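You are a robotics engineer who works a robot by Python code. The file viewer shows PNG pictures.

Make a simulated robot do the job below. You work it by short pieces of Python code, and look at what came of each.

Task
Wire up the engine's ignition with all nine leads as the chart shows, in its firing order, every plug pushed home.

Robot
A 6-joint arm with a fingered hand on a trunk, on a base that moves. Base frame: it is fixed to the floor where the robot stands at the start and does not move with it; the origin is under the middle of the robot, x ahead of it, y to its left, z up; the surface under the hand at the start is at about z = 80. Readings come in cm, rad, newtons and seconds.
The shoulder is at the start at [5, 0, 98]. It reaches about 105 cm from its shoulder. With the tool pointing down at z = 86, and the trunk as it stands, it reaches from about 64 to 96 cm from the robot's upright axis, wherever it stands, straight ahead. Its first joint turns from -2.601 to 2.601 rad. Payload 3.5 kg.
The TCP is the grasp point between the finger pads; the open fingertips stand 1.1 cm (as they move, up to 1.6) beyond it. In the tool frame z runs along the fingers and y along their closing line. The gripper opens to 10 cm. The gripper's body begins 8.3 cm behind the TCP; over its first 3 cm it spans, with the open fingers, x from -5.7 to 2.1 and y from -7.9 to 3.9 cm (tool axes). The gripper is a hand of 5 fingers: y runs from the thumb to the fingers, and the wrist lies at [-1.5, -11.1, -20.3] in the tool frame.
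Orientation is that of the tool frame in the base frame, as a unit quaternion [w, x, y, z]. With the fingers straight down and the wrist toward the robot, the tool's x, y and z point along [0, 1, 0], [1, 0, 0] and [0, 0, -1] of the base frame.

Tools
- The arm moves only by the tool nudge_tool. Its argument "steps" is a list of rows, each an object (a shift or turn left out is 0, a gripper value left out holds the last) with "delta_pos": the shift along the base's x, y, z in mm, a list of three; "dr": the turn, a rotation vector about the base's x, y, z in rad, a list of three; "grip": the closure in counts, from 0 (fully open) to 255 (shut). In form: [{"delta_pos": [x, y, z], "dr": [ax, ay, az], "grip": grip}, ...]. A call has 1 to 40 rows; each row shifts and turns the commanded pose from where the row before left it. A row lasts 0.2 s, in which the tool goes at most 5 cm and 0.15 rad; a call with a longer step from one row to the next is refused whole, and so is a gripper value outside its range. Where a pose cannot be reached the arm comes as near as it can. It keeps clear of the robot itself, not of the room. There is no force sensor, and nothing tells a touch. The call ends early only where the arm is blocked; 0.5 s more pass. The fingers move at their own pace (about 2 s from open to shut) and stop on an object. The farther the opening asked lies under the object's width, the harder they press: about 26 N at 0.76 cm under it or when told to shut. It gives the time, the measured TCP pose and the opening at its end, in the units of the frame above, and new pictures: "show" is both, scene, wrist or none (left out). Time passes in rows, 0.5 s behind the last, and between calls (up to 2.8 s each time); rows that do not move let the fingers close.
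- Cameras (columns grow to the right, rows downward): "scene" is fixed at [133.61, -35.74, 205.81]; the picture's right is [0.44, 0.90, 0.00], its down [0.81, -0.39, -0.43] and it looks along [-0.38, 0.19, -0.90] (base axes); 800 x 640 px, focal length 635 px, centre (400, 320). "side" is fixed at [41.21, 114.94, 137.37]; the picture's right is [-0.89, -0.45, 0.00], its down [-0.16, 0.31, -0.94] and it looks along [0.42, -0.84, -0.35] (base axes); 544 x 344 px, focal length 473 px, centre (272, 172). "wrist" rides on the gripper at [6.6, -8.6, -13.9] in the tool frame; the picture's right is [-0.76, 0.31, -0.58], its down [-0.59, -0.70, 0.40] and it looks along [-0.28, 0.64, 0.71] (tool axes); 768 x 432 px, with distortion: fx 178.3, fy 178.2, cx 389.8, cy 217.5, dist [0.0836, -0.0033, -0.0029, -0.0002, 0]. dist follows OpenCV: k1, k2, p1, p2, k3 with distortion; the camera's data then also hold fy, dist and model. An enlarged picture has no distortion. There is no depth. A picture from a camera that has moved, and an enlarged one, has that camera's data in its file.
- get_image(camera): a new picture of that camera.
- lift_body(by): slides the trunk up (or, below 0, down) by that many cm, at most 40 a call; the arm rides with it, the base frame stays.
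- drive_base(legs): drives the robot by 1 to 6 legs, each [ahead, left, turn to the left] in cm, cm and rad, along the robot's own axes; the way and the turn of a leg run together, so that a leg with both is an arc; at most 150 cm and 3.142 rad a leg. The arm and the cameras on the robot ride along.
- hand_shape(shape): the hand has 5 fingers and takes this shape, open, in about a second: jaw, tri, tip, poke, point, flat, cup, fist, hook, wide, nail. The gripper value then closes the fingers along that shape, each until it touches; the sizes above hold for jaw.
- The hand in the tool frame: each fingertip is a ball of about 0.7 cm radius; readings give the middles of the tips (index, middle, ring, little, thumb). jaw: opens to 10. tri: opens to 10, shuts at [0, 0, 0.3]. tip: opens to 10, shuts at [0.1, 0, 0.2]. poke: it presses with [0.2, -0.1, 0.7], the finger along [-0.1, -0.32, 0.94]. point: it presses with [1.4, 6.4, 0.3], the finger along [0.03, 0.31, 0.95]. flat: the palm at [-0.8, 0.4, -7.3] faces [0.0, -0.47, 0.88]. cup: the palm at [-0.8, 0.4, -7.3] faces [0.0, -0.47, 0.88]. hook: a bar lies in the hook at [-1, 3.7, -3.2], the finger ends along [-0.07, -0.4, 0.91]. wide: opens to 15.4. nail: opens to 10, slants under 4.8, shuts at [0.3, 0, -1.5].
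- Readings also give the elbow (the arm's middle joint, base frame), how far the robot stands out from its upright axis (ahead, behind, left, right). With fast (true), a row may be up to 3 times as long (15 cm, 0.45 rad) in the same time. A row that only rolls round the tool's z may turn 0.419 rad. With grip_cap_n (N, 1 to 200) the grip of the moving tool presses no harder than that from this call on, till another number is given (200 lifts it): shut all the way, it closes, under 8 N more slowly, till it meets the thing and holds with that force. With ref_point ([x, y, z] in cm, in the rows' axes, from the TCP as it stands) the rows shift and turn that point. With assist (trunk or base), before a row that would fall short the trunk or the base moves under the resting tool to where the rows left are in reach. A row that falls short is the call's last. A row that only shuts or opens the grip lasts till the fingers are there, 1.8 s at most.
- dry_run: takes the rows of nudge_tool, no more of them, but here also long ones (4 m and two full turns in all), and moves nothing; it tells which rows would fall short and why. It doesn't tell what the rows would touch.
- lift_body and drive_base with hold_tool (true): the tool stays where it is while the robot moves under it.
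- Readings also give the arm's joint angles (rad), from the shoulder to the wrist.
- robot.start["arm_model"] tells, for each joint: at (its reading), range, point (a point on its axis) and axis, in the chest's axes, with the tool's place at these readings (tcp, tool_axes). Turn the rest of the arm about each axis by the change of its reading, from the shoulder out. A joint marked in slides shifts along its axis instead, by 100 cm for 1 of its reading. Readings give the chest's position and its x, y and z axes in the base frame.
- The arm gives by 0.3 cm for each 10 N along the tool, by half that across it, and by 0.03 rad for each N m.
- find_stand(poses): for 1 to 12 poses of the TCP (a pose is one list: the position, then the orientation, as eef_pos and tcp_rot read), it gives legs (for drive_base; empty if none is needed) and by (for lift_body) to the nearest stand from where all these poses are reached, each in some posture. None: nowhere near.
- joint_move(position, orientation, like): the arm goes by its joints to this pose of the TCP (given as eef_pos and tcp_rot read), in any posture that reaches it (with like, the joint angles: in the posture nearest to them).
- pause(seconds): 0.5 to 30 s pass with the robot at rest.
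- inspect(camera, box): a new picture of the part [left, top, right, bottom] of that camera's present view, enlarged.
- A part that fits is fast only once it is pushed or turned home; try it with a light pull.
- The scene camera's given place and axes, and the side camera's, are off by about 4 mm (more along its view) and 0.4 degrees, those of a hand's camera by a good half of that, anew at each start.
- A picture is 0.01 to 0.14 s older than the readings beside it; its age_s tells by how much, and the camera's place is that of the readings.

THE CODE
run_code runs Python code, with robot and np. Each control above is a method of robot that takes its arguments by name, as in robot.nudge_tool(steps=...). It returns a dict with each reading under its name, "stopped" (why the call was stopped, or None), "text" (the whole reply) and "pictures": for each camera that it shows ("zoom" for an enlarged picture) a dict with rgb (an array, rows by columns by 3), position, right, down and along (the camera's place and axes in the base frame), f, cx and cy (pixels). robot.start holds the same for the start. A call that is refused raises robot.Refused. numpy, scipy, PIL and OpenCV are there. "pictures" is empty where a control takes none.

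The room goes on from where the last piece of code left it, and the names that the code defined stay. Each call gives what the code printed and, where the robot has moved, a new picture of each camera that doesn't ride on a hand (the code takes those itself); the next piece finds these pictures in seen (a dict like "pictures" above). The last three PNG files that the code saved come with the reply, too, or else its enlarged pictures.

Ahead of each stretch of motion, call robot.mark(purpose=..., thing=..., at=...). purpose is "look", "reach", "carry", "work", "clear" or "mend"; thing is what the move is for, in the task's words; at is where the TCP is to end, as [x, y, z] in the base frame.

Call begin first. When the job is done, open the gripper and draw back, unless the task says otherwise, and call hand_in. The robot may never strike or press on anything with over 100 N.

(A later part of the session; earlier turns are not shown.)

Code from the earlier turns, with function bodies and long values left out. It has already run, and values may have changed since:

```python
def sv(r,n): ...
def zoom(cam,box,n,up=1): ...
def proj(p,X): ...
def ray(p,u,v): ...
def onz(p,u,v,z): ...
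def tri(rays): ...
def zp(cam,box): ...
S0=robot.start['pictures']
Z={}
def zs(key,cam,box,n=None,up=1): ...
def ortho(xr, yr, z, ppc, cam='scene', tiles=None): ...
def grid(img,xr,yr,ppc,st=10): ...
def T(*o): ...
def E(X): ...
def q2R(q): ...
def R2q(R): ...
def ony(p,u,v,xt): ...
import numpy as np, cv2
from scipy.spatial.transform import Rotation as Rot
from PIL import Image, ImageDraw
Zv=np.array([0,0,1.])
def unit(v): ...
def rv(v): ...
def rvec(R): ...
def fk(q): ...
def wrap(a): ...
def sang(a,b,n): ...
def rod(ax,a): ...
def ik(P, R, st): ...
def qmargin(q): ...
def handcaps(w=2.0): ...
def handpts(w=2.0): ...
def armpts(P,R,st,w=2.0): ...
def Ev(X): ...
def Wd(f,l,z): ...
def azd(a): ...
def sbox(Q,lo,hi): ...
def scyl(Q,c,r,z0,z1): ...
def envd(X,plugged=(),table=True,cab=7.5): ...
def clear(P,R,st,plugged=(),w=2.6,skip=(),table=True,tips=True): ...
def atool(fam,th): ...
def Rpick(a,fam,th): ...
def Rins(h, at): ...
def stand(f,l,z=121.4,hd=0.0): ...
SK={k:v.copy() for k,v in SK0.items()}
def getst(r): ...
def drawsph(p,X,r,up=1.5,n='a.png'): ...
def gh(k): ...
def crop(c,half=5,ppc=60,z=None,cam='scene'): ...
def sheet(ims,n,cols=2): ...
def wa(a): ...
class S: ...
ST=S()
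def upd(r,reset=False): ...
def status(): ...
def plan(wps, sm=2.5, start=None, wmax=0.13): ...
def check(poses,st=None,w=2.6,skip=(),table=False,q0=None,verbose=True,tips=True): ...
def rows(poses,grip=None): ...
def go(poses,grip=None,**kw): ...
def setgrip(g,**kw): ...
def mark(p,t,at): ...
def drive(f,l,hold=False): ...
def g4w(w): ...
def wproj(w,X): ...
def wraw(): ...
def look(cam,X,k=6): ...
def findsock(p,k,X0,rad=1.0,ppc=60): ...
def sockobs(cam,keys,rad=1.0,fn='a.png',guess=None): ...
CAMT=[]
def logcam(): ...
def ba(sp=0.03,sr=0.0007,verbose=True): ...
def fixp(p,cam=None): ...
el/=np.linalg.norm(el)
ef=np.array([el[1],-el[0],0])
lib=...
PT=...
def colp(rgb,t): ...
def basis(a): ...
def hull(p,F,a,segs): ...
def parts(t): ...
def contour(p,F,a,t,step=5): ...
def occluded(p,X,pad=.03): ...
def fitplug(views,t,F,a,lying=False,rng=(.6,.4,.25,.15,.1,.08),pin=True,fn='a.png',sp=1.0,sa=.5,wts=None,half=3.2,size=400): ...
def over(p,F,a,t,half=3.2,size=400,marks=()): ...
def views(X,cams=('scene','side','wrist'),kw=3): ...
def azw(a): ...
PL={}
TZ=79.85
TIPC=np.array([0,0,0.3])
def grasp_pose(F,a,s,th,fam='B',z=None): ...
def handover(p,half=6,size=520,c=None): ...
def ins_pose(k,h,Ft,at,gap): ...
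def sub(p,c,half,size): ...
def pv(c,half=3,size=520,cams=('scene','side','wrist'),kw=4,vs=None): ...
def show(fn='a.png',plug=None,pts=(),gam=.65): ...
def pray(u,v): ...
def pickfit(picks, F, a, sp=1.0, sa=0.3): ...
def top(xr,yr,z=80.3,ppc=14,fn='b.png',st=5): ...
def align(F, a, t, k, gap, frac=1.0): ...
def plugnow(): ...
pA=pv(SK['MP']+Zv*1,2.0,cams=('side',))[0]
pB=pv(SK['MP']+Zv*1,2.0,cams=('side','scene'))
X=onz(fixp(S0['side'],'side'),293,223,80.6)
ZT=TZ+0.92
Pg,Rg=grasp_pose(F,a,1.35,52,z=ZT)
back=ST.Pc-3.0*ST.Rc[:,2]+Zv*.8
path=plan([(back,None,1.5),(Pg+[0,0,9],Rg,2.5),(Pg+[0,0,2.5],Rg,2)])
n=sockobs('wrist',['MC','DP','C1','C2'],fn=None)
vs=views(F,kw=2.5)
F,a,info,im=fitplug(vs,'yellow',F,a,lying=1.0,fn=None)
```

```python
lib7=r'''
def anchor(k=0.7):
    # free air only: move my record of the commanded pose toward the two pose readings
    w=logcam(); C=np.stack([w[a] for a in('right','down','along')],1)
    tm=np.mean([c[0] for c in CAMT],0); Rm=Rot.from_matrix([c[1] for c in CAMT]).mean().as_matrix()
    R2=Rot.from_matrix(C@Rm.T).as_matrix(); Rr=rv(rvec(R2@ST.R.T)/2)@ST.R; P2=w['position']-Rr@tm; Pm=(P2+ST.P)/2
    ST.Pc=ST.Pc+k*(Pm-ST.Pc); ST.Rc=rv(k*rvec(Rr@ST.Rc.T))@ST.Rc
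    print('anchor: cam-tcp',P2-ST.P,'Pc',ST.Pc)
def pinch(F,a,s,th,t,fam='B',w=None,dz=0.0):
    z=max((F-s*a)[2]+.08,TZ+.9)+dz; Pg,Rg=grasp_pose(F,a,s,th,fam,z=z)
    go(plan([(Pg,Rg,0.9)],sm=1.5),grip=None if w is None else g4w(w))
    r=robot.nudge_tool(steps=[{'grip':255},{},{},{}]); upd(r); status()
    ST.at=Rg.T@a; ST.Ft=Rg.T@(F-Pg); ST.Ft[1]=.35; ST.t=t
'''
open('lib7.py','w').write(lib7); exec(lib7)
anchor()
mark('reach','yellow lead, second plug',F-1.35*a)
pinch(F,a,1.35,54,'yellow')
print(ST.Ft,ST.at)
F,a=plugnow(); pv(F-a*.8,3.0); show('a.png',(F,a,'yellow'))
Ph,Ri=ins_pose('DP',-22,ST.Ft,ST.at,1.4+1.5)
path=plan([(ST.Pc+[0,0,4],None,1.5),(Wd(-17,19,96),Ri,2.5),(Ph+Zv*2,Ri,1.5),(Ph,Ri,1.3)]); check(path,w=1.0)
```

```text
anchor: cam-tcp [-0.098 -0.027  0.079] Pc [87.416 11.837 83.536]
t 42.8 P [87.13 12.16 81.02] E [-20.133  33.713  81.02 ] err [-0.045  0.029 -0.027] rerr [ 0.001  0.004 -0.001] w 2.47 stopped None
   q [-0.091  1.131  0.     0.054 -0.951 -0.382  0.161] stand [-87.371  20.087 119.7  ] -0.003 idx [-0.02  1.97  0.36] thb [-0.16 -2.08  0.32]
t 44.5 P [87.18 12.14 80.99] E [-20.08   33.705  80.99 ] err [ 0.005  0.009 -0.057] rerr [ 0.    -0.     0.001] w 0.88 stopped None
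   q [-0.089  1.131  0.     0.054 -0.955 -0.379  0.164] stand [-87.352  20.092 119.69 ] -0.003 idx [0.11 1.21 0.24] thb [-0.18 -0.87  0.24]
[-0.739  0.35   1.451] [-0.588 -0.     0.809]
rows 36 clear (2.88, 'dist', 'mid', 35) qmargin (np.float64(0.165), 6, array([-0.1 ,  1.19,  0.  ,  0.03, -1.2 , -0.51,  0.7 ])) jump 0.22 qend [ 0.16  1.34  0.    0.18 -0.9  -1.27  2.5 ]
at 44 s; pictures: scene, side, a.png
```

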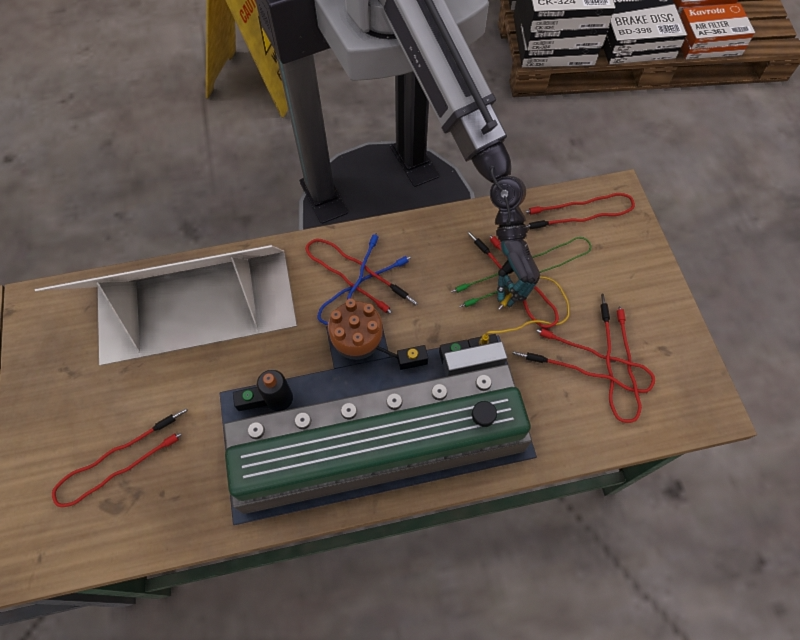

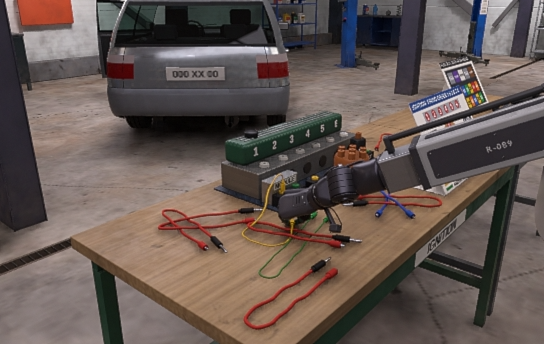

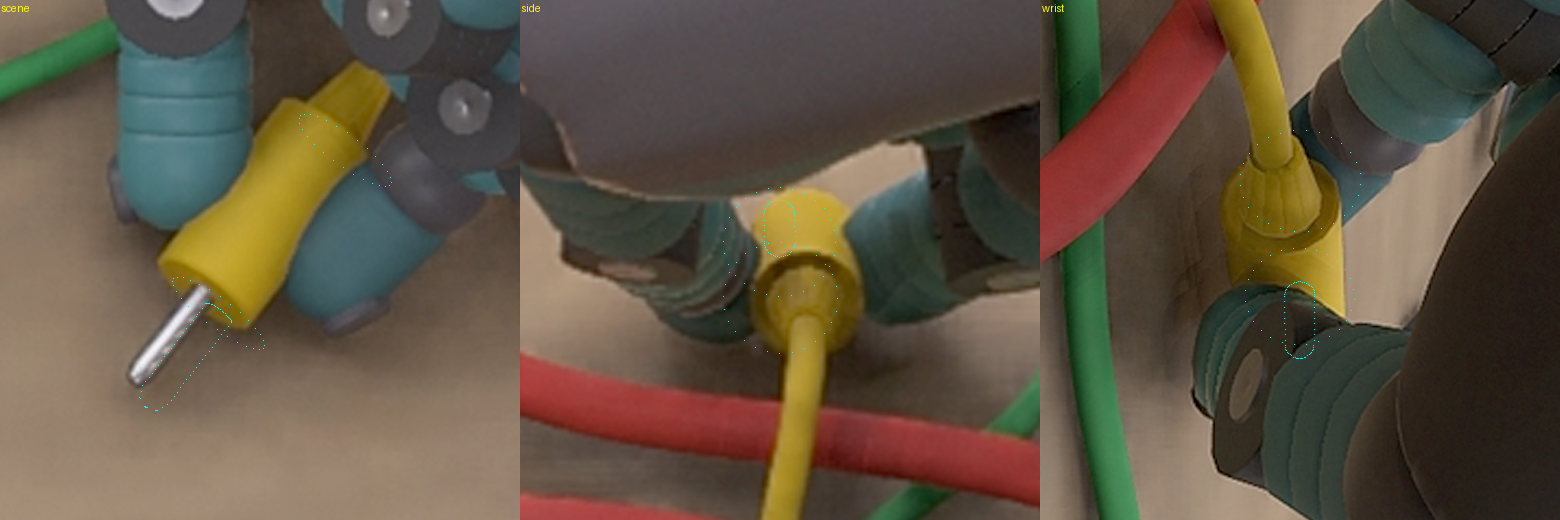

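```python
ST.Ft[1]=0.1
Ph,Ri=ins_pose('DP',-22,ST.Ft,ST.at,1.4+1.0)
mark('carry','yellow lead plug to distributor PICK-UP',SK['DP']+Zv*1.5)
path=plan([(ST.Pc+[0,-1,4],None,1.5),(Wd(-16,17,94),Ri,2.5),(Ph+Zv*1.5,Ri,1.5),(Ph,Ri,1.0)]); check(path,w=1.0)
go(path); anchor(.5)
F,a=plugnow(); pv(F+Zv*.3,3.0); show('a.png',(F,a,'yellow'),[SK['DP']])
```

```text
rows 34 clear (2.63, 'dist', 'mid', 32) qmargin (np.float64(0.17), 6, array([-0.07,  1.19,  0.  ,  0.03, -1.2 , -0.49,  0.7 ])) jump 0.23 qend [ 0.16  1.33  0.    0.18 -0.9  -1.26  2.51]
t 52.2 P [ 90.64 -12.28  88.8 ] E [-11.     10.773  88.8  ] err [-0.093  0.123  0.124] rerr [-0.001 -0.006 -0.001] w 0.55 stopped None
   q [ 0.159  1.332  0.     0.173 -0.902 -1.26   2.508] stand [-87.133  20.207 119.77 ] -0.003 idx [0.08 1.04 0.17] thb [-0.07 -1.2   0.28]
anchor: cam-tcp [-0.032 -0.074 -0.096] Pc [ 90.678 -12.36   88.714]
at 52 s; pictures: scene, side, a.png
```

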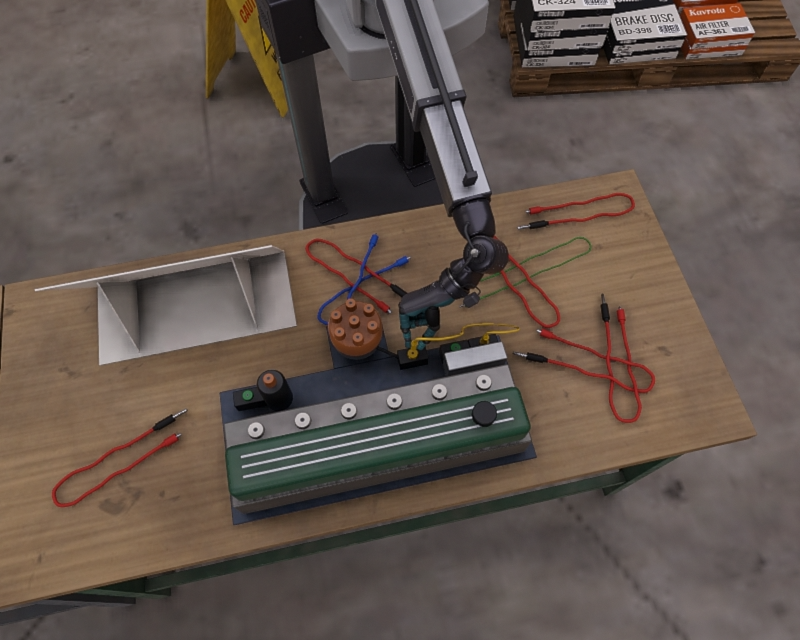

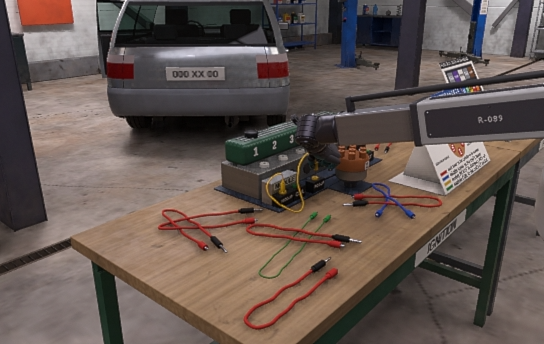

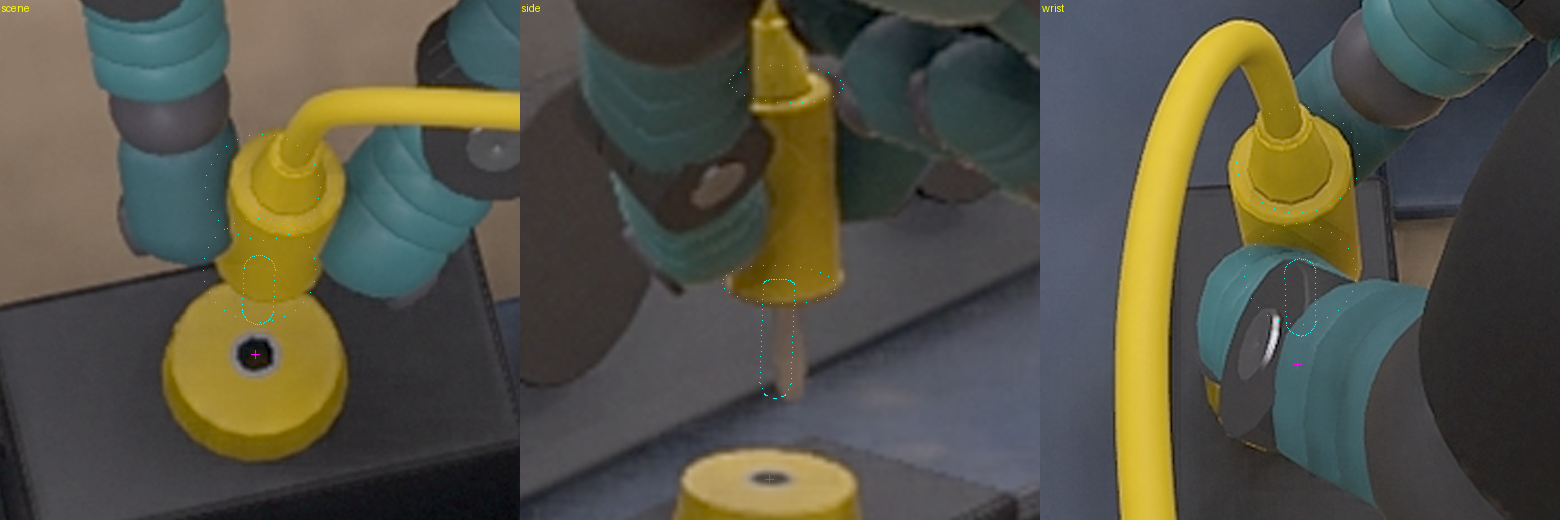

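```python
F,a=pickfit([(-2.45,287,183),(-3.35,296,155),(0,268,250),(1.4,790,402),(0,786,281),(-2.45,777,90),(-3.35,769,18),(-2.45,1291,167),(-3.35,1283,122)],F,a)
print(F,a,'tip-sock',F+1.4*a-SK['DP'])
P2,R2=align(F,a,'yellow','DP',0.25); print(ST.Ft,ST.at)
path=plan([(P2,R2,0.4)],sm=1.5,wmax=.06); check(path,w=0.8)
go(path)
F,a=plugnow(); pv(F+Zv*.3,3.0); show('a.png',(F,a,'yellow'),[SK['DP']])
```

```text
resid [0.05, 0.09, 0.02, 0.03, 0.06, 0.08, 0.09, 0.1, 0.09]
[ 90.688 -12.418  87.155] [-0.089 -0.018 -0.996] tip-sock [-0.319  0.189  1.094]
[-0.885  0.043  1.284] [-0.637  0.068  0.768]
rows 4 clear (2.27, 'sDP', 'thb', 3) qmargin (np.float64(0.42), 3, array([ 0.17,  1.31,  0.  ,  0.16, -0.9 , -1.18,  2.58])) jump 0.03 qend [ 0.17  1.31  0.    0.16 -0.9  -1.18  2.58]
t 53.4 P [ 90.69 -12.52  87.82] E [-10.896  10.552  87.82 ] err [-0.043  0.083 -0.05 ] rerr [ 0.003 -0.006 -0.001] w 0.55 stopped None
   q [ 0.173  1.311  0.     0.164 -0.895 -1.175  2.583] stand [-87.142  20.204 119.77 ] -0.003 idx [0.08 1.04 0.17] thb [-0.07 -1.2   0.28]
at 53 s; pictures: scene, side, a.png
```

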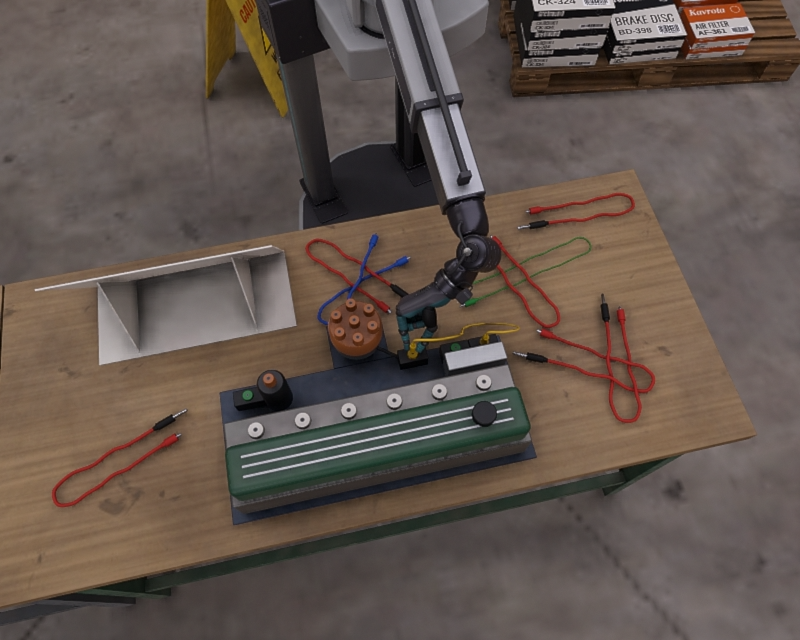

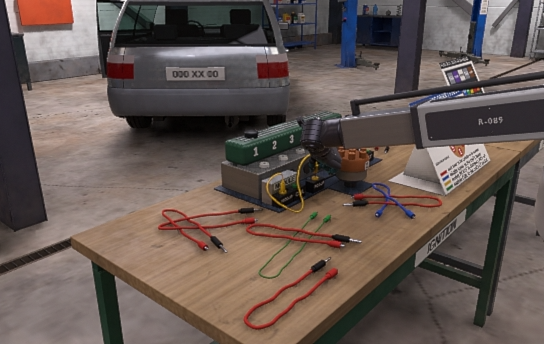

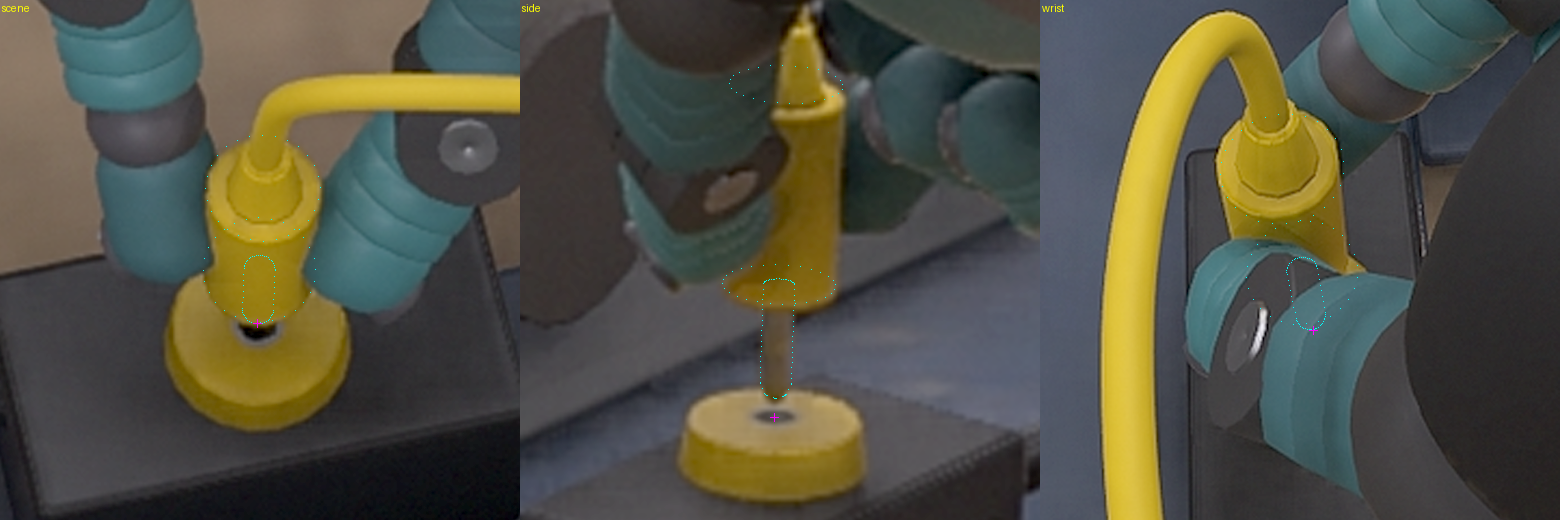

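```python
lib8=r'''
def push(k,gap,over=0.85,v=0.4,pull=0.15,name=''):
    t=ST.t; d=gap+PT[t]['Lp']+over; z0=ST.P[2]
    mark('work','push '+name+' home',ST.Pc-Zv*d)
    go(plan([(ST.Pc-Zv*d,None,v)],sm=1.5)); print('travel',round(z0-ST.P[2],2),'needed',gap+PT[t]['Lp'])
    ST.pushv=pv(SK[k]+Zv*1,2.6,cams=('side','scene'),size=390)
def pulltest(k,up=0.8):
    a=ST.pushv; z0=ST.P[2]
    go(plan([(ST.Pc+Zv*up,None,0.3)],sm=1.0)); print('rose',round(ST.P[2]-z0,2))
    b=pv(SK[k]+Zv*1,2.6,cams=('side','scene'),size=390); ST.pv=a+b; show('a.png',(SK[k],-Zv,ST.t))
'''
open('lib8.py','w').write(lib8); exec(lib8)
push('DP',0.2,name='yellow plug in distributor PICK-UP'); pulltest('DP')
```

```text
t 55.3 P [ 90.8  -12.55  85.95] E [-10.782  10.548  85.95 ] err [0.067 0.053 0.53 ] rerr [-0.005 -0.005  0.003] w 0.72 stopped None
   q [ 0.171  1.281  0.     0.171 -0.911 -1.157  2.608] stand [-87.279  20.172 119.72 ] -0.003 idx [0.24 1.   0.21] thb [ 0.06 -1.14  0.24]
travel 1.87 needed 1.5999999999999999
t 56.5 P [ 90.85 -12.54  86.21] E [-10.735  10.57   86.21 ] err [ 0.117  0.063 -0.01 ] rerr [ 0.001 -0.001  0.002] w 0.64 stopped None
   q [ 0.171  1.288  0.     0.169 -0.902 -1.164  2.599] stand [-87.193  20.202 119.71 ] -0.003 idx [0.05 0.93 0.18] thb [-0.28 -1.13  0.17]
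rose 0.26
at 56 s; pictures: scene, side, a.png
```

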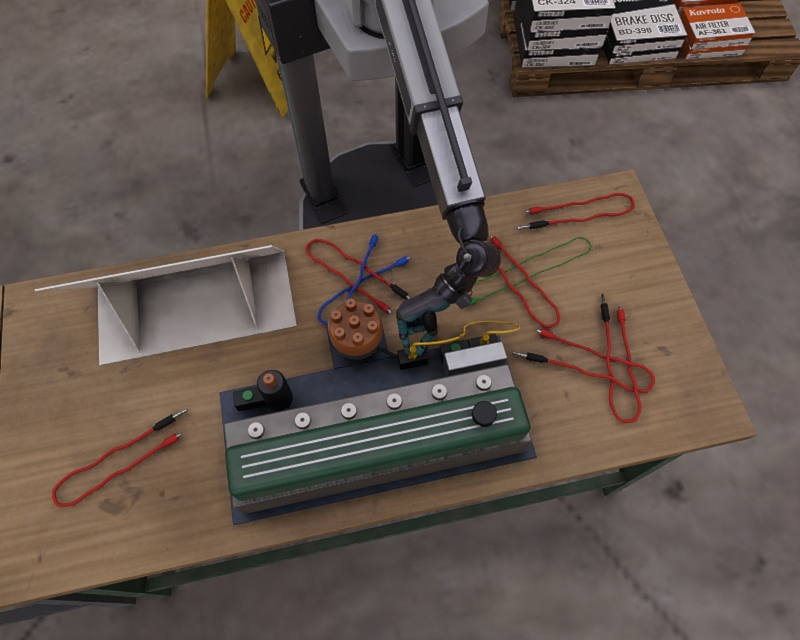

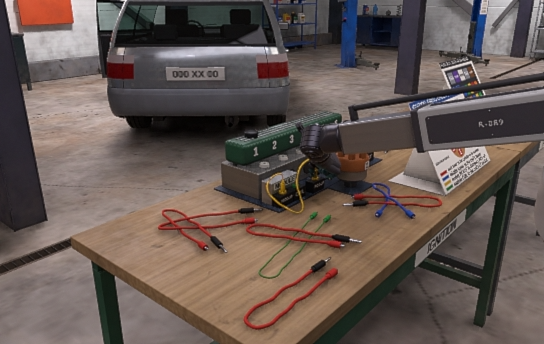

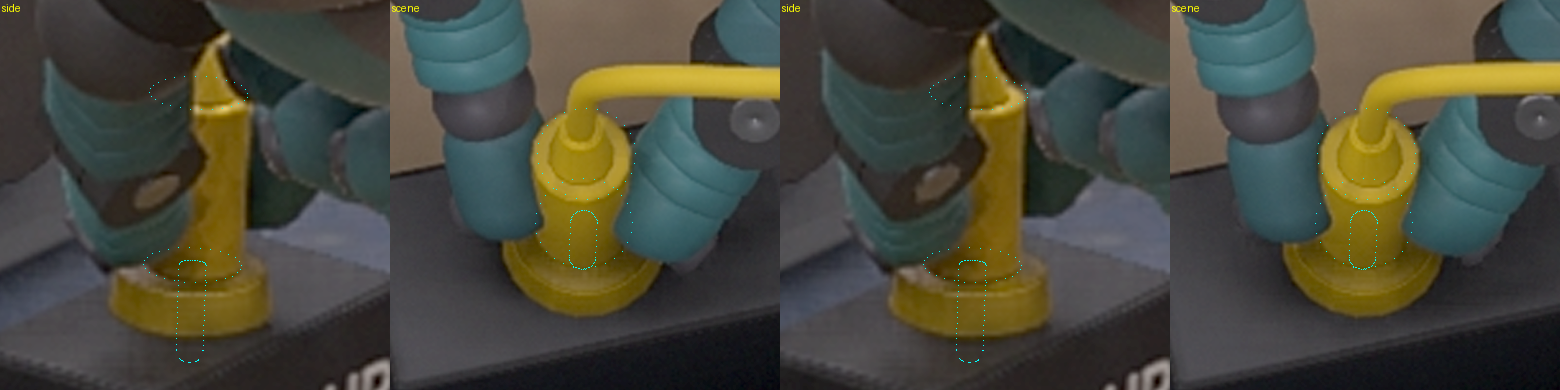

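```python
pulltest('DP',0.17)
top((72,112),(-25,30),z=84,ppc=20,st=10);
```

```text
t 57.3 P [ 90.78 -12.58  86.18] E [-10.794  10.514  86.18 ] err [ 0.047  0.023 -0.21 ] rerr [ 0.001 -0.001  0.002] w 0.61 stopped None
   q [ 0.171  1.288  0.     0.169 -0.902 -1.162  2.599] stand [-87.189  20.183 119.71 ] -0.003 idx [0.05 0.93 0.18] thb [-0.21 -1.22  0.21]
rose -0.03
at 57 s; pictures: scene, side, a.png, b.png
```

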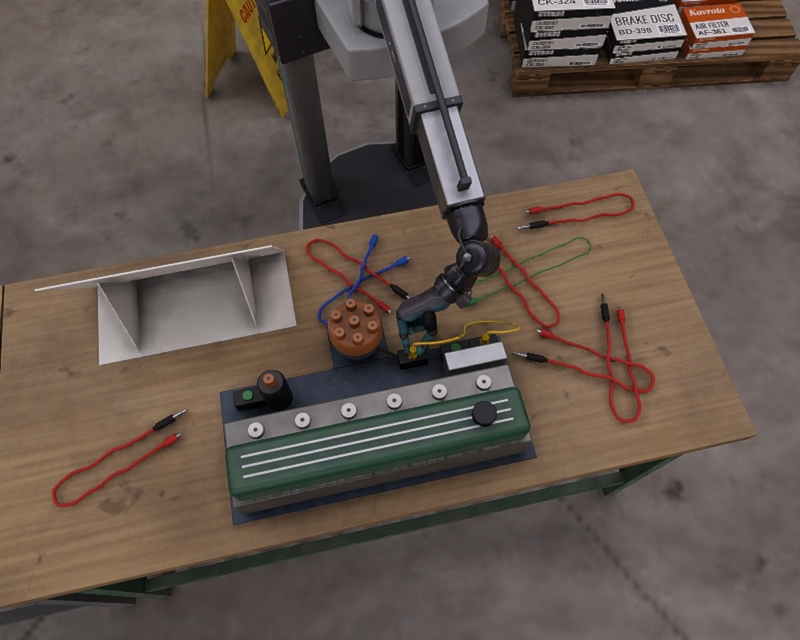

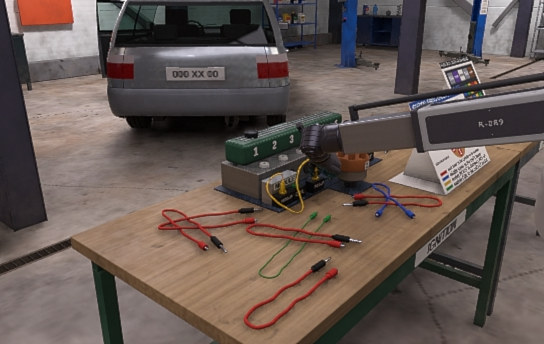

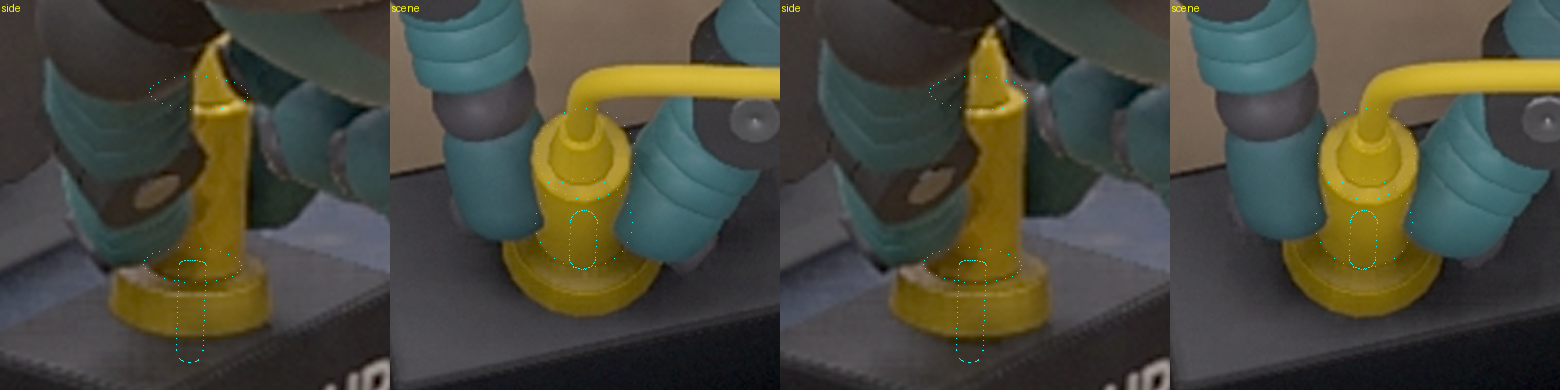

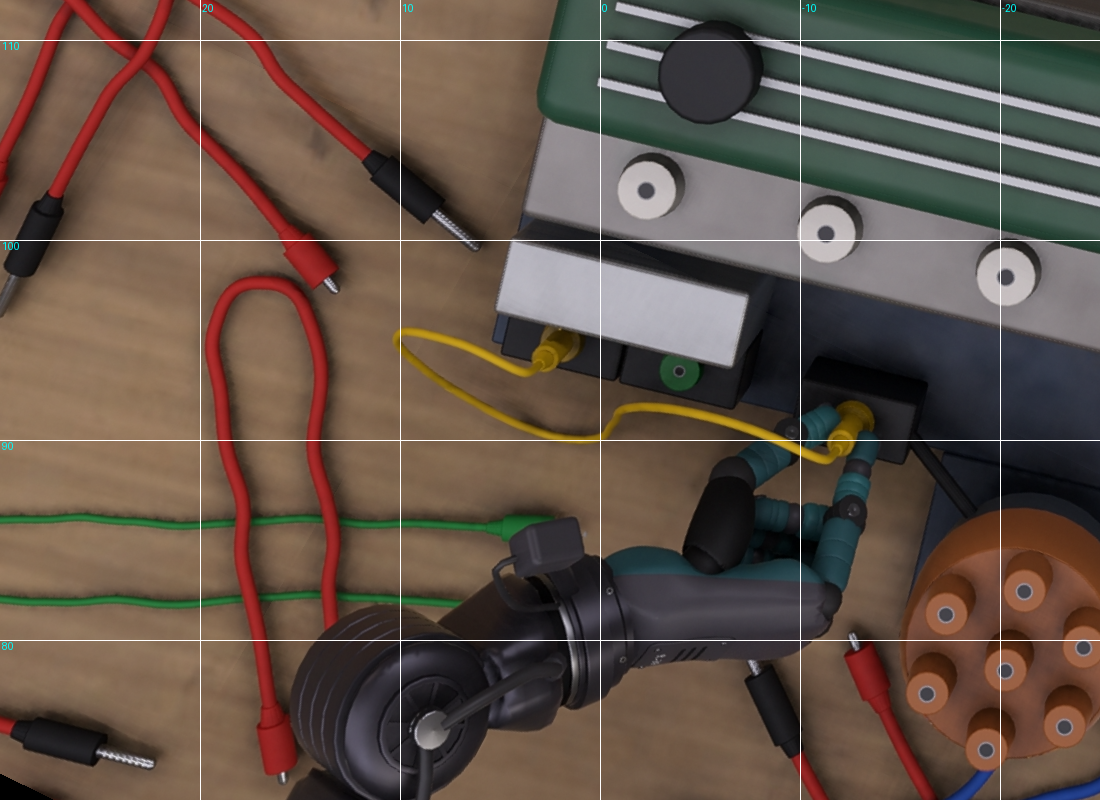

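```python
c=ST.P+ST.R@np.array([0,0,-4.5]); pv(c,7,size=700,cams=('scene','side'))
hp,hr,hn=handpts(0.6); X=ST.P+hp@ST.R.T
ims=[]
for p in ST.pv:
    im=Image.fromarray(np.clip(255*(p['rgb']/255.)**.55,0,255).astype(np.uint8)); d=ImageDraw.Draw(im)
    for n,a_,b_,r in handcaps(0.6):
        if n not in('thb','idx'): continue
        for e in (a_,b_):
            Xe=ST.P+ST.R@np.array(e); u,v=proj(p,Xe)[0]; k=r*p['f']/((Xe-p['position'])@p['along']); d.ellipse([u-k,v-k,u+k,v+k],outline=(255,255,0))
    ims.append(im)
sheet(ims,'a.png',2); print(ST.tips)
```

```text
[[ 0.05  0.93  0.18]
 [-0.73 -1.7  -5.01]
 [-2.33 -2.01 -5.56]
 [-3.19 -1.77 -6.33]
 [-0.21 -1.22  0.21]]
at 57 s; pictures: a.png
```

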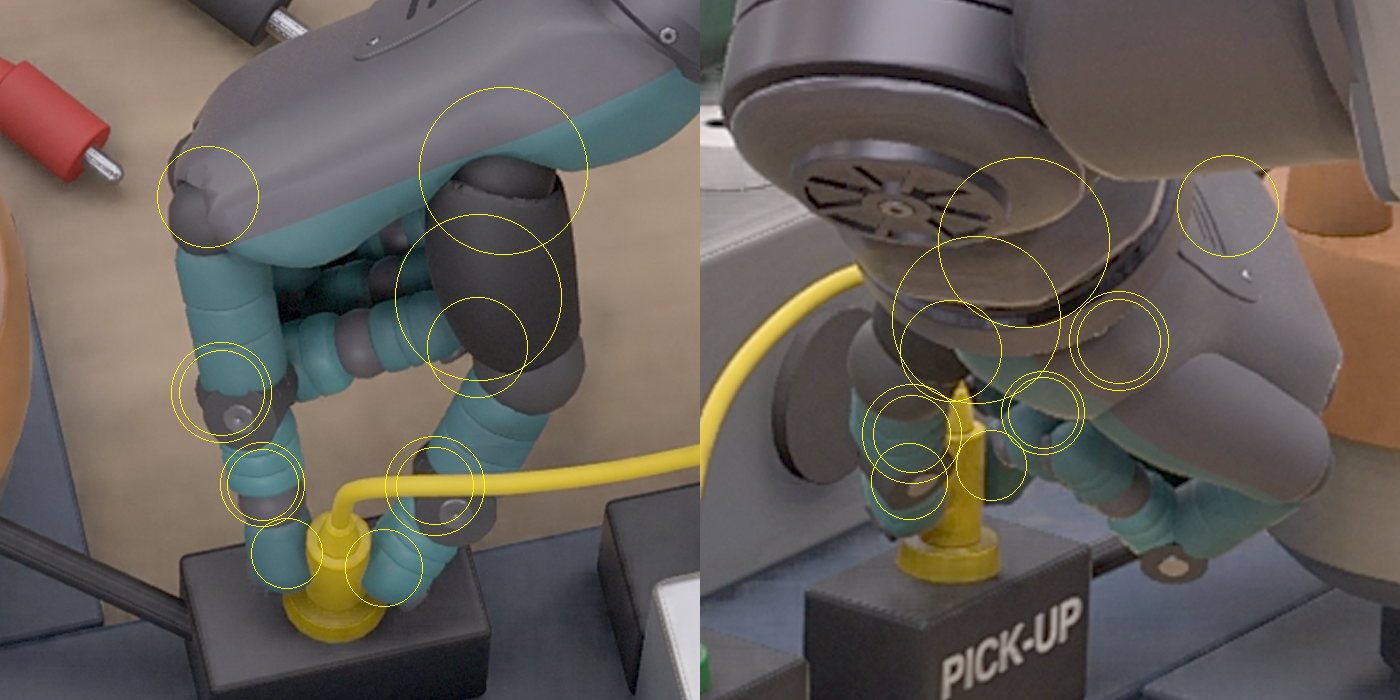

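```python
def onx(p,u,v,xt):
    o,d=ray(p,u,v); n=ST.R[:,0]; t=((ST.P+xt*n-o)@n)/(d@n); return ST.R.T@(o+t*d-ST.P)
for n,(u,v,xt) in dict(ttip=(393,575,-.1),tip_=(452,512,.7),tmcp=(527,368,0),tmid=(503,270,0),tbase=(500,185,0),itip=(285,560,.1),idip=(268,508,.2),ipip=(238,418,1.2),imcp=(210,215,.9)).items(): print(n,onx(ST.pv[0],u,v,xt))
old=lib[lib.index("    C=[('idx'"):lib.index("    ('mid',(-.85")]
new='''    k=y-1.05; yt=y+.1
    C=[('idx',(0.1,y,0.25),(0.2,1.4+.85*k,-1.0),.74),('idx',(0.2,1.4+.85*k,-1.0),(0.5,2.05+.52*k,-3.3),.8),('idx',(0.5,2.05+.52*k,-3.3),(0.9,2.8,-7.9),1.0),
    ('thb',(0,-yt,0.3),(0,-2.3-.78*k,-1.2),.78),('thb',(0,-2.3-.78*k,-1.2),(0,-2.3-.78*k,-1.2),.92),('thb',(0,-2.3-.78*k,-1.2),(0,-3.65-.2*k,-4.2),.88),('thb',(0,-3.65-.2*k,-4.2),(0,-3.5-.2*k,-5.0),1.15),('thb',(0,-3.25-.15*k,-5.9),(0,-2.9,-8.2),1.5),
'''
lib=lib.replace(old,new).replace("D['coil']=scyl(Q,(-8.45,-17.95),2.9,80,91.1)","D['coil']=scyl(Q0,Ev(SK['CT'])[0],2.55,80,90.3)-.3"); open('lib.py','w').write(lib); exec(lib)
from scipy.optimize import differential_evolution, minimize
def atsk(th,sk): th=np.radians(th); sk=np.radians(sk); return np.array([-np.cos(th)*np.cos(sk),np.sin(sk),np.sin(th)*np.cos(sk)])
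def evalLT(th,sk,h,f,l,s=1.7,w=1.2):
    at=atsk(th,sk); R=Rins(h,at); P=SK['LT']+Zv*s-R@TIPC; st_=stand(f,l,121); q=ik(P,R,st_)[0]
    c=clear(P,R,st_,['MP','DP','MC'],skip=('sLT',),tips=False,w=w); return c,qmargin(q),q
for th in (35,45,55):
  for sk in (-20,-10,0,10,20):
    best=(-9,)
    for h in range(-30,25,4):
      for f,l in [(-80,25),(-77,35),(-72,45)]:
        c,m,q=evalLT(th,sk,h,f,l)
        if m>0.03 and c[0]>best[0]: best=(c[0],c[1:],h,f,l)
    print(th,sk,best)
```

```text
ttip [-0.1   -1.17   0.492]
tip_ [ 0.7   -2.357 -1.526]
tmcp [ 0.    -3.563 -4.579]
tmid [-0.    -2.933 -6.66 ]
tbase [-0.    -2.743 -8.49 ]
itip [0.1   1.033 0.355]
idip [ 0.2    1.433 -0.834]
ipip [ 1.2    2.011 -3.287]
imcp [ 0.9    2.849 -7.517]
35 -20 (-0.0, ('coil', 'thb'), -6, -72, 45)
35 -10 (-0.26, ('coil', 'thb'), -6, -77, 35)
35 0 (-0.28, ('coil', 'thb'), -2, -72, 45)
35 10 (-0.35, ('coil', 'thb'), -2, -72, 45)
35 20 (-0.27, ('coil', 'thb'), -2, -72, 45)
45 -20 (-0.1, ('coil', 'thb'), -10, -77, 35)
45 -10 (-0.26, ('coil', 'thb'), -6, -77, 35)
45 0 (-0.35, ('coil', 'thb'), -2, -72, 45)
45 10 (-0.43, ('chart', 'boom'), 2, -72, 45)
45 20 (-0.49, ('coil', 'thb'), -2, -77, 35)
55 -20 (0.05, ('coil', 'thb'), -10, -72, 45)
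55 -10 (-0.24, ('coil', 'thb'), -6, -77, 35)
55 0 (-0.3, ('coil', 'thb'), 2, -72, 45)
55 10 (-0.45, ('coil', 'thb'), 6, -72, 45)
55 20 (-0.31, ('chart', 'boom'), 10, -72, 45)
at 57 s; pictures: none, as the robot has not moved
```

```python
def Tc(*o):
    X,res=tri([ray(fixp(Z[c],'side' if c in('e1','e2','sd1','sd2') else 'scene'),(u+.5)/s,(v+.5)/s) for c,u,v,s in o]); return Ev(X)[0],np.round(res,2)
for n,o in {'chartTL':[('e2',357,112,2),('e3',1042,205,1.5)],'chartTR':[('e2',662,3,2),('e3',62,387,1.5)],'chartBaseBL':[('e2',237,574,2),('e3',1144,535,1.5)],'chartFL':[('e2',578,660,2),('e3',1094,226,1.5)],
 'supTop':[('e2',421,292,2),('e3',877,252,1.5)],'supBot':[('e2',324,535,2),('e3',981,548,1.5)],'modFL':[('e1',492,492,2),('sc2',704,163,1)],'modFR':[('e1',651,423,2),('sc2',361,232,1)],'blockFL':[('e1',410,435,2),('sc2',740,299,1)]}.items(): print(n,*Tc(*o))
print(Ev(SK['CT']),Ev(SK['LT']))
lib=lib.replace(",('wrs',(-1.5,-11.1,-20.3),(-1.5,-11.1,-20.3),5.8)",",('wrs',(-1.5,-11.1,-20.3),(-1.5,-11.1,-20.3),3.9)")
lib=lib.replace("B=[W-5.5*b]; Br=[4.8]","B=[W-4*b,W-6.5*b]; Br=[3.7,4.1]; pa=np.cross(b,R@U6); pa=pa/(np.linalg.norm(pa)+1e-9); pb=np.cross(pa,b)\n    for e in(-3.7,0,3.7):\n        for t in np.arange(8)*np.pi/4: B.append(W+e*pa+2.7*(np.cos(t)*b+np.sin(t)*pb)); Br.append(1.15)\n    B+=[W-12*b+7*u,W-12*b+9*u]; Br+=[1.6,1.6]")
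open('lib.py','w').write(lib); exec(lib)
def evalLT(th,sk,h,f,l,s=2.0,w=1.2,tilt=(0,0)):
    at=atsk(th,sk); D=rv(np.radians(tilt[0])*ef+np.radians(tilt[1])*el); R=D@Rins(h,at); P=SK['LT']+D@Zv*s-R@TIPC; st_=stand(f,l,121); q=ik(P,R,st_)[0]
    c=clear(P,R,st_,['MP','DP','MC'],skip=('sLT',),tips=False,w=w); return c,qmargin(q),q
for sk in (0,-15):
 for th in (10,20,30,40,50,60):
    best=(-9,)
    for h in range(-16,21,3):
      for f,l in [(-78,35),(-75,42),(-72,50)]:
        c,m,q=evalLT(th,sk,h,f,l)
        if m>0.03 and c[0]>best[0]: best=(c[0],c[1:],h,f,l)
    print(th,sk,best)
```

```text
chartTL [-28.297 -12.224 106.288] [0.1 0.1]
chartTR [-28.374 -54.304 106.153] [0.1 0.1]
chartBaseBL [-24.14  -12.265  80.01 ] [0.04 0.04]
chartFL [-43.219 -12.192  80.247] [0.01 0.01]
supTop [-31.356 -20.089  96.755] [2.03 2.03]
supBot [-25.172 -20.691  80.132] [0.05 0.05]
modFL [-8.216 28.327 87.257] [0.06 0.06]
modFR [-8.231 16.518 87.243] [0.01 0.01]
blockFL [-2.818 27.816 88.539] [0.03 0.03]
[[ -8.479 -17.989  92.479]] [[ -8.972 -23.606  84.666]]
10 0 (-0.21, ('chart', 'fln'), -1, -78, 35)
20 0 (-0.03, ('coil', 'thb'), 2, -72, 50)
30 0 (-0.16, ('chart', 'boom'), 2, -72, 50)
40 0 (-0.17, ('coil', 'thb'), 2, -72, 50)
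50 0 (-0.25, ('chart', 'boom'), 5, -72, 50)
60 0 (-0.26, ('coil', 'thb'), 5, -75, 42)
10 -15 (-0.25, ('coil', 'thb'), -7, -75, 42)
20 -15 (-0.09, ('coil', 'thb'), -4, -78, 35)
30 -15 (0.07, ('coil', 'thb'), -1, -72, 50)
40 -15 (-0.03, ('coil', 'thb'), -4, -75, 42)
50 -15 (0.03, ('coil', 'thb'), -4, -72, 50)
60 -15 (0.03, ('coil', 'thb'), -7, -75, 42)
at 57 s; pictures: none, as the robot has not moved
```

```python
res=[]
for fam,ths in (('B',[35,50]),('A',[20,30,40])):
  for th in ths:
    for h in range(-20,200,10):
      R=Rins(h,atool(fam,th)); P=SK['LT']+Zv*1.5-R@TIPC
      for f in (-78,-72,-66,-60):
       for l in (-65,-75,-85,-95,-105):
        st_=stand(f,l,121); q=ik(P,R,st_)
        if max(qmargin(q[0]),qmargin(q[1]))<0.01: continue
        c=clear(P,R,st_,[],skip=('sLT',),tips=False,w=1.6); res.append((c[0],fam,th,h,f,l,c[1:]))
res.sort(reverse=True)
for f in (-78,-72,-66,-60): print([x for x in res if x[4]==f][:2])
for tilt in [(4,0),(8,0),(-4,0),(0,4),(0,-4)]:
    best=(-9,)
    for th in (30,50):
      for h in range(-13,12,3):
        for f,l in [(-78,35),(-74,46)]:
          c,m,q=evalLT(th,0,h,f,l,tilt=tilt)
          if m>0.03 and c[0]>best[0]: best=(c[0],c[1:],th,h,f,l)
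    print(tilt,best)
```

```text
[(-1.03, 'A', 20, 60, -78, -85, ('chart', 'boom')), (-1.13, 'A', 40, 60, -78, -75, ('chart', 'boom'))]
[(0.8, 'A', 30, 60, -72, -95, ('chart', 'boom')), (0.68, 'A', 20, 60, -72, -95, ('chart', 'boom'))]
[(1.99, 'A', 40, 70, -66, -95, ('chart', 'boom')), (1.81, 'A', 30, 70, -66, -95, ('boxes', 'thb'))]
[(2.03, 'A', 40, 70, -60, -95, ('boxes', 'thb')), (2.01, 'A', 40, 60, -60, -95, ('boxes', 'thb'))]
(4, 0) (-0.15, ('coil', 'thb'), 30, -4, -78, 35)
(8, 0) (-0.02, ('chart', 'boom'), 30, -4, -74, 46)
(-4, 0) (-0.25, ('coil', 'thb'), 30, 2, -78, 35)
(0, 4) (-0.3, ('coil', 'thb'), 30, -1, -78, 35)
(0, -4) (-0.11, ('coil', 'thb'), 30, -1, -78, 35)
at 57 s; pictures: none, as the robot has not moved
```

```python
old=lib[lib.index("    n2=unit([17,0,9.5])"):lib.index("    for k,s in SK.items():")]
new="    n2=unit([18,0,8]); D['chart']=np.minimum(D['chart'],np.maximum(np.maximum(sbox(Q,(-43,-46.5,80),(-24.9,-20.2,99)),(Q-np.array([-25,0,80.5]))@n2),Q2[:,0]))\n"
lib=lib.replace(old,new).replace("(-8.5,16.4,80),(-4.9,28.3,87.9)","(-8.3,16.4,80),(-4.6,28.4,87.7)").replace("(-3.1,-28.2,80),(14,28.2,89.3)","(-2.9,-28.2,80),(14,28.2,89.0)"); open('lib.py','w').write(lib); exec(lib)
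def evalLT(th,h,f,l,z,s=1.7,w=1.2,sk=0):
    at=atsk(th,sk); R=Rins(h,at); P=SK['LT']+Zv*s-R@TIPC; st_=stand(f,l,z); q=ik(P,R,st_)[0]
    c=clear(P,R,st_,['MP','DP','MC'],skip=('sLT',),tips=False,w=w); return c,qmargin(q),q
for th in (10,15,20,25,30,40):
  for z in (98,106,113):
    best=(-9,)
    for h in range(-4,21,3):
      for f,l in [(-80,35),(-76,42),(-73,50)]:
        c,m,q=evalLT(th,h,f,l,z)
        if m>0.03 and c[0]>best[0]: best=(c[0],c[1:],h,f,l,np.round(q,2))
    print(th,z,best)
```

```text
10 98 (-0.12, ('coil', 'thb'), -1, -80, 35, array([ 1.05,  1.43,  0.  ,  0.19,  1.59, -0.14, -0.15]))
10 106 (-0.12, ('coil', 'thb'), -1, -80, 35, array([ 1.05,  1.31,  0.  ,  0.21,  2.26, -0.18, -0.83]))
10 113 (-0.12, ('coil', 'thb'), -1, -80, 35, array([ 1.05,  1.22,  0.  ,  0.23,  2.55, -0.26, -1.12]))
15 98 (-0.14, ('coil', 'thb'), -1, -80, 35, array([ 1.05,  1.45,  0.  ,  0.19,  0.94, -0.16,  0.45]))
15 106 (-0.14, ('coil', 'thb'), -1, -80, 35, array([ 1.05,  1.34,  0.  ,  0.21,  1.75, -0.13, -0.37]))
15 113 (-0.14, ('coil', 'thb'), -1, -80, 35, array([ 1.05,  1.24,  0.  ,  0.23,  2.32, -0.17, -0.94]))
20 98 (-0.03, ('coil', 'thb'), 2, -76, 42, array([ 1.17,  1.49,  0.  ,  0.22,  0.96, -0.34,  0.34]))
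20 106 (-0.03, ('coil', 'thb'), 2, -76, 42, array([ 1.17,  1.37,  0.  ,  0.24,  1.27, -0.29,  0.02]))
20 113 (-0.03, ('coil', 'thb'), 2, -76, 42, array([ 1.17,  1.28,  0.  ,  0.25,  1.58, -0.28, -0.31]))
25 98 (-0.05, ('coil', 'thb'), 2, -76, 42, array([ 1.16,  1.51,  0.  ,  0.23,  0.72, -0.38,  0.52]))
25 106 (-0.05, ('coil', 'thb'), 2, -76, 42, array([ 1.16,  1.4 ,  0.  ,  0.24,  0.96, -0.31,  0.27]))
25 113 (-0.05, ('coil', 'thb'), 2, -73, 50, array([ 1.26,  1.32,  0.  ,  0.3 ,  1.26, -0.36, -0.07]))
30 98 (-0.09, ('coil', 'thb'), 2, -76, 42, array([ 1.15,  1.53,  0.  ,  0.23,  0.53, -0.44,  0.65]))
30 106 (-0.09, ('coil', 'thb'), 2, -73, 50, array([ 1.25,  1.43,  0.  ,  0.29,  0.83, -0.42,  0.32]))
30 113 (-0.09, ('coil', 'thb'), 2, -73, 50, array([ 1.25,  1.34,  0.  ,  0.3 ,  1.  , -0.36,  0.13]))
40 98 (-0.17, ('coil', 'thb'), 2, -76, 42, array([ 1.13,  1.58,  0.  ,  0.24,  0.25, -0.56,  0.81]))
40 106 (-0.17, ('coil', 'thb'), 2, -76, 42, array([ 1.13,  1.47,  0.  ,  0.24,  0.3 , -0.46,  0.75]))
40 113 (-0.17, ('coil', 'thb'), 2, -73, 50, array([ 1.23,  1.38,  0.  ,  0.3 ,  0.55, -0.42,  0.47]))
at 57 s; pictures: none, as the robot has not moved
```

```python
def parts_clear(P,R,st,w,plugged=('MP','DP','MC')):
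    X,r,n=armpts(np.array(P),R,st,w); D=envd(X,plugged); out={}
    for k,d in D.items():
        d=d-r
        if k in('sLT','boxes'): d=np.where(np.linalg.norm(X-P,axis=1)<w/2+1.9,99,d)
        i=d.argmin(); out[k]=(round(float(d[i]),2),str(n[i]))
    return out
def LTpose(th,sk,h,s):
    R=Rins(h,atsk(th,sk)); return SK['LT']+Zv*s-R@TIPC,R
def cost(x,sk,s,ret=False):
    th,h,f,l,z=x; P,R=LTpose(th,sk,h,s); st_=stand(f,l,z); c=parts_clear(P,R,st_,0.6); ch=c['chart'][0]; m=qmargin(ik(P,R,st_)[0])
    for dz in (2.5,5): ch=min(ch,parts_clear(P+Zv*dz,R,st_,0.6)['chart'][0]); m=min(m,qmargin(ik(P+Zv*dz,R,st_)[0]))
    oth=min(v[0] for k,v in c.items() if k not in('chart','coil','sCT','sLT'))
    if ret: return c['coil'],c['chart'],ch,oth,m
    return -min(c['coil'][0],c['sCT'][0])+3*max(0,.8-ch)+3*max(0,.5-oth)+20*max(0,.06-m)
import time
for sk,s in ((0,1.5),(0,1.9),(-12,1.7),(-22,1.7)):
    t=time.time(); o=differential_evolution(cost,[(15,58),(-20,15),(-82,-73),(25,55),(100,121)],args=(sk,s),maxiter=18,popsize=7,seed=1,polish=False)
    print(sk,s,np.round(o.x,1),cost(o.x,sk,s,True),round(time.time()-t))
```

```text
0 1.5 [ 15.8  -2.8 -78.1  52.7 100.9] ((-0.01, 'thb'), (1.04, 'fln'), 0.87, 1.46, np.float64(0.06715725657515104)) 22
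0 1.9 [ 15.3  -3.1 -76.8  49.  102.8] ((-0.02, 'thb'), (1.13, 'fln'), 0.8, 1.84, np.float64(0.24568354504361595)) 24
-12 1.7 [ 20.8  -4.6 -79.6  48.6 100.3] ((0.03, 'thb'), (1.01, 'fln'), 0.89, 1.3, np.float64(0.19400662613380748)) 22
-22 1.7 [ 27.7  -8.4 -78.   35.7 101.2] ((0.08, 'thb'), (1.3, 'fln'), 0.86, 1.05, np.float64(0.7314253124115857)) 20
at 57 s; pictures: none, as the robot has not moved
```

```python
for th in (25,32,40,48,55):
  for (f,l,z) in ((-74,48,121),(-74,48,110),(-78,40,121)):
    for h in range(6,-25,-2):
        P,R=LTpose(th,0,h,1.7); st_=stand(f,l,z)
        ch=min(parts_clear(P+Zv*dz,R,st_,0.6)['chart'][0] for dz in (0,3,6,9,12)); c=parts_clear(P,R,st_,0.6)
        if ch>=0.7:
            print(th,(f,l,z),'h',h,'chart',ch,'coil',c['coil'],'dist',c['dist'],'q',np.round(ik(P,R,st_)[0],2)); break
```

```text
25 (-74, 48, 121) h -18 chart 0.96 coil (-0.8, 'thb') dist (0.98, 'boom') q [ 1.13  1.21  0.    0.29 -1.72 -0.11  3.06]
25 (-74, 48, 110) h -16 chart 0.91 coil (-0.68, 'thb') dist (1.44, 'boom') q [ 1.14  1.35  0.    0.26 -0.48 -0.14  1.8 ]
25 (-78, 40, 121) h -18 chart 1.15 coil (-0.8, 'thb') dist (1.06, 'boom') q [ 1.01  1.19  0.    0.26 -1.68 -0.22  3.06]
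32 (-74, 48, 121) h -18 chart 1.31 coil (-0.88, 'thb') dist (1.53, 'boom') q [ 1.12  1.24  0.    0.29 -0.9  -0.18  2.17]
32 (-74, 48, 110) h -18 chart 1.24 coil (-0.88, 'thb') dist (1.0, 'boom') q [ 1.12  1.38  0.    0.26 -0.51 -0.29  1.77]
32 (-78, 40, 121) h -18 chart 1.16 coil (-0.88, 'thb') dist (1.01, 'boom') q [ 1.01  1.23  0.    0.26 -1.17 -0.27  2.48]
40 (-74, 48, 121) h -14 chart 0.73 coil (-0.79, 'thb') dist (3.24, 'boom') q [ 1.13  1.28  0.    0.3  -0.42 -0.27  1.58]
40 (-74, 48, 110) h -14 chart 1.01 coil (-0.79, 'thb') dist (3.28, 'boom') q [ 1.13  1.42  0.    0.27 -0.28 -0.4   1.43]
40 (-78, 40, 121) h -14 chart 0.94 coil (-0.79, 'thb') dist (3.62, 'boom') q [ 1.02  1.26  0.    0.27 -0.71 -0.32  1.92]
48 (-74, 48, 121) h -10 chart 0.8 coil (-0.8, 'thb') dist (5.66, 'boom') q [ 1.13  1.31  0.    0.31 -0.26 -0.39  1.3 ]
48 (-74, 48, 110) h -10 chart 1.01 coil (-0.8, 'thb') dist (5.78, 'boom') q [ 1.13  1.45  0.    0.28 -0.2  -0.52  1.23]
48 (-78, 40, 121) h -12 chart 1.33 coil (-0.96, 'thb') dist (5.24, 'boom') q [ 1.01  1.3   0.    0.27 -0.55 -0.44  1.65]
55 (-74, 48, 121) h -4 chart 0.96 coil (-0.66, 'thb') dist (7.96, 'boom') q [ 1.14  1.33  0.    0.32 -0.14 -0.48  1.04]
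55 (-74, 48, 110) h -4 chart 0.93 coil (-0.66, 'thb') dist (8.0, 'boom') q [ 1.14  1.47  0.    0.3  -0.11 -0.62  1.01]
55 (-78, 40, 121) h -2 chart 0.72 coil (-0.5, 'thb') dist (7.97, 'boom') q [ 1.04  1.32  0.    0.28 -0.25 -0.48  1.18]
at 57 s; pictures: none, as the robot has not moved
```

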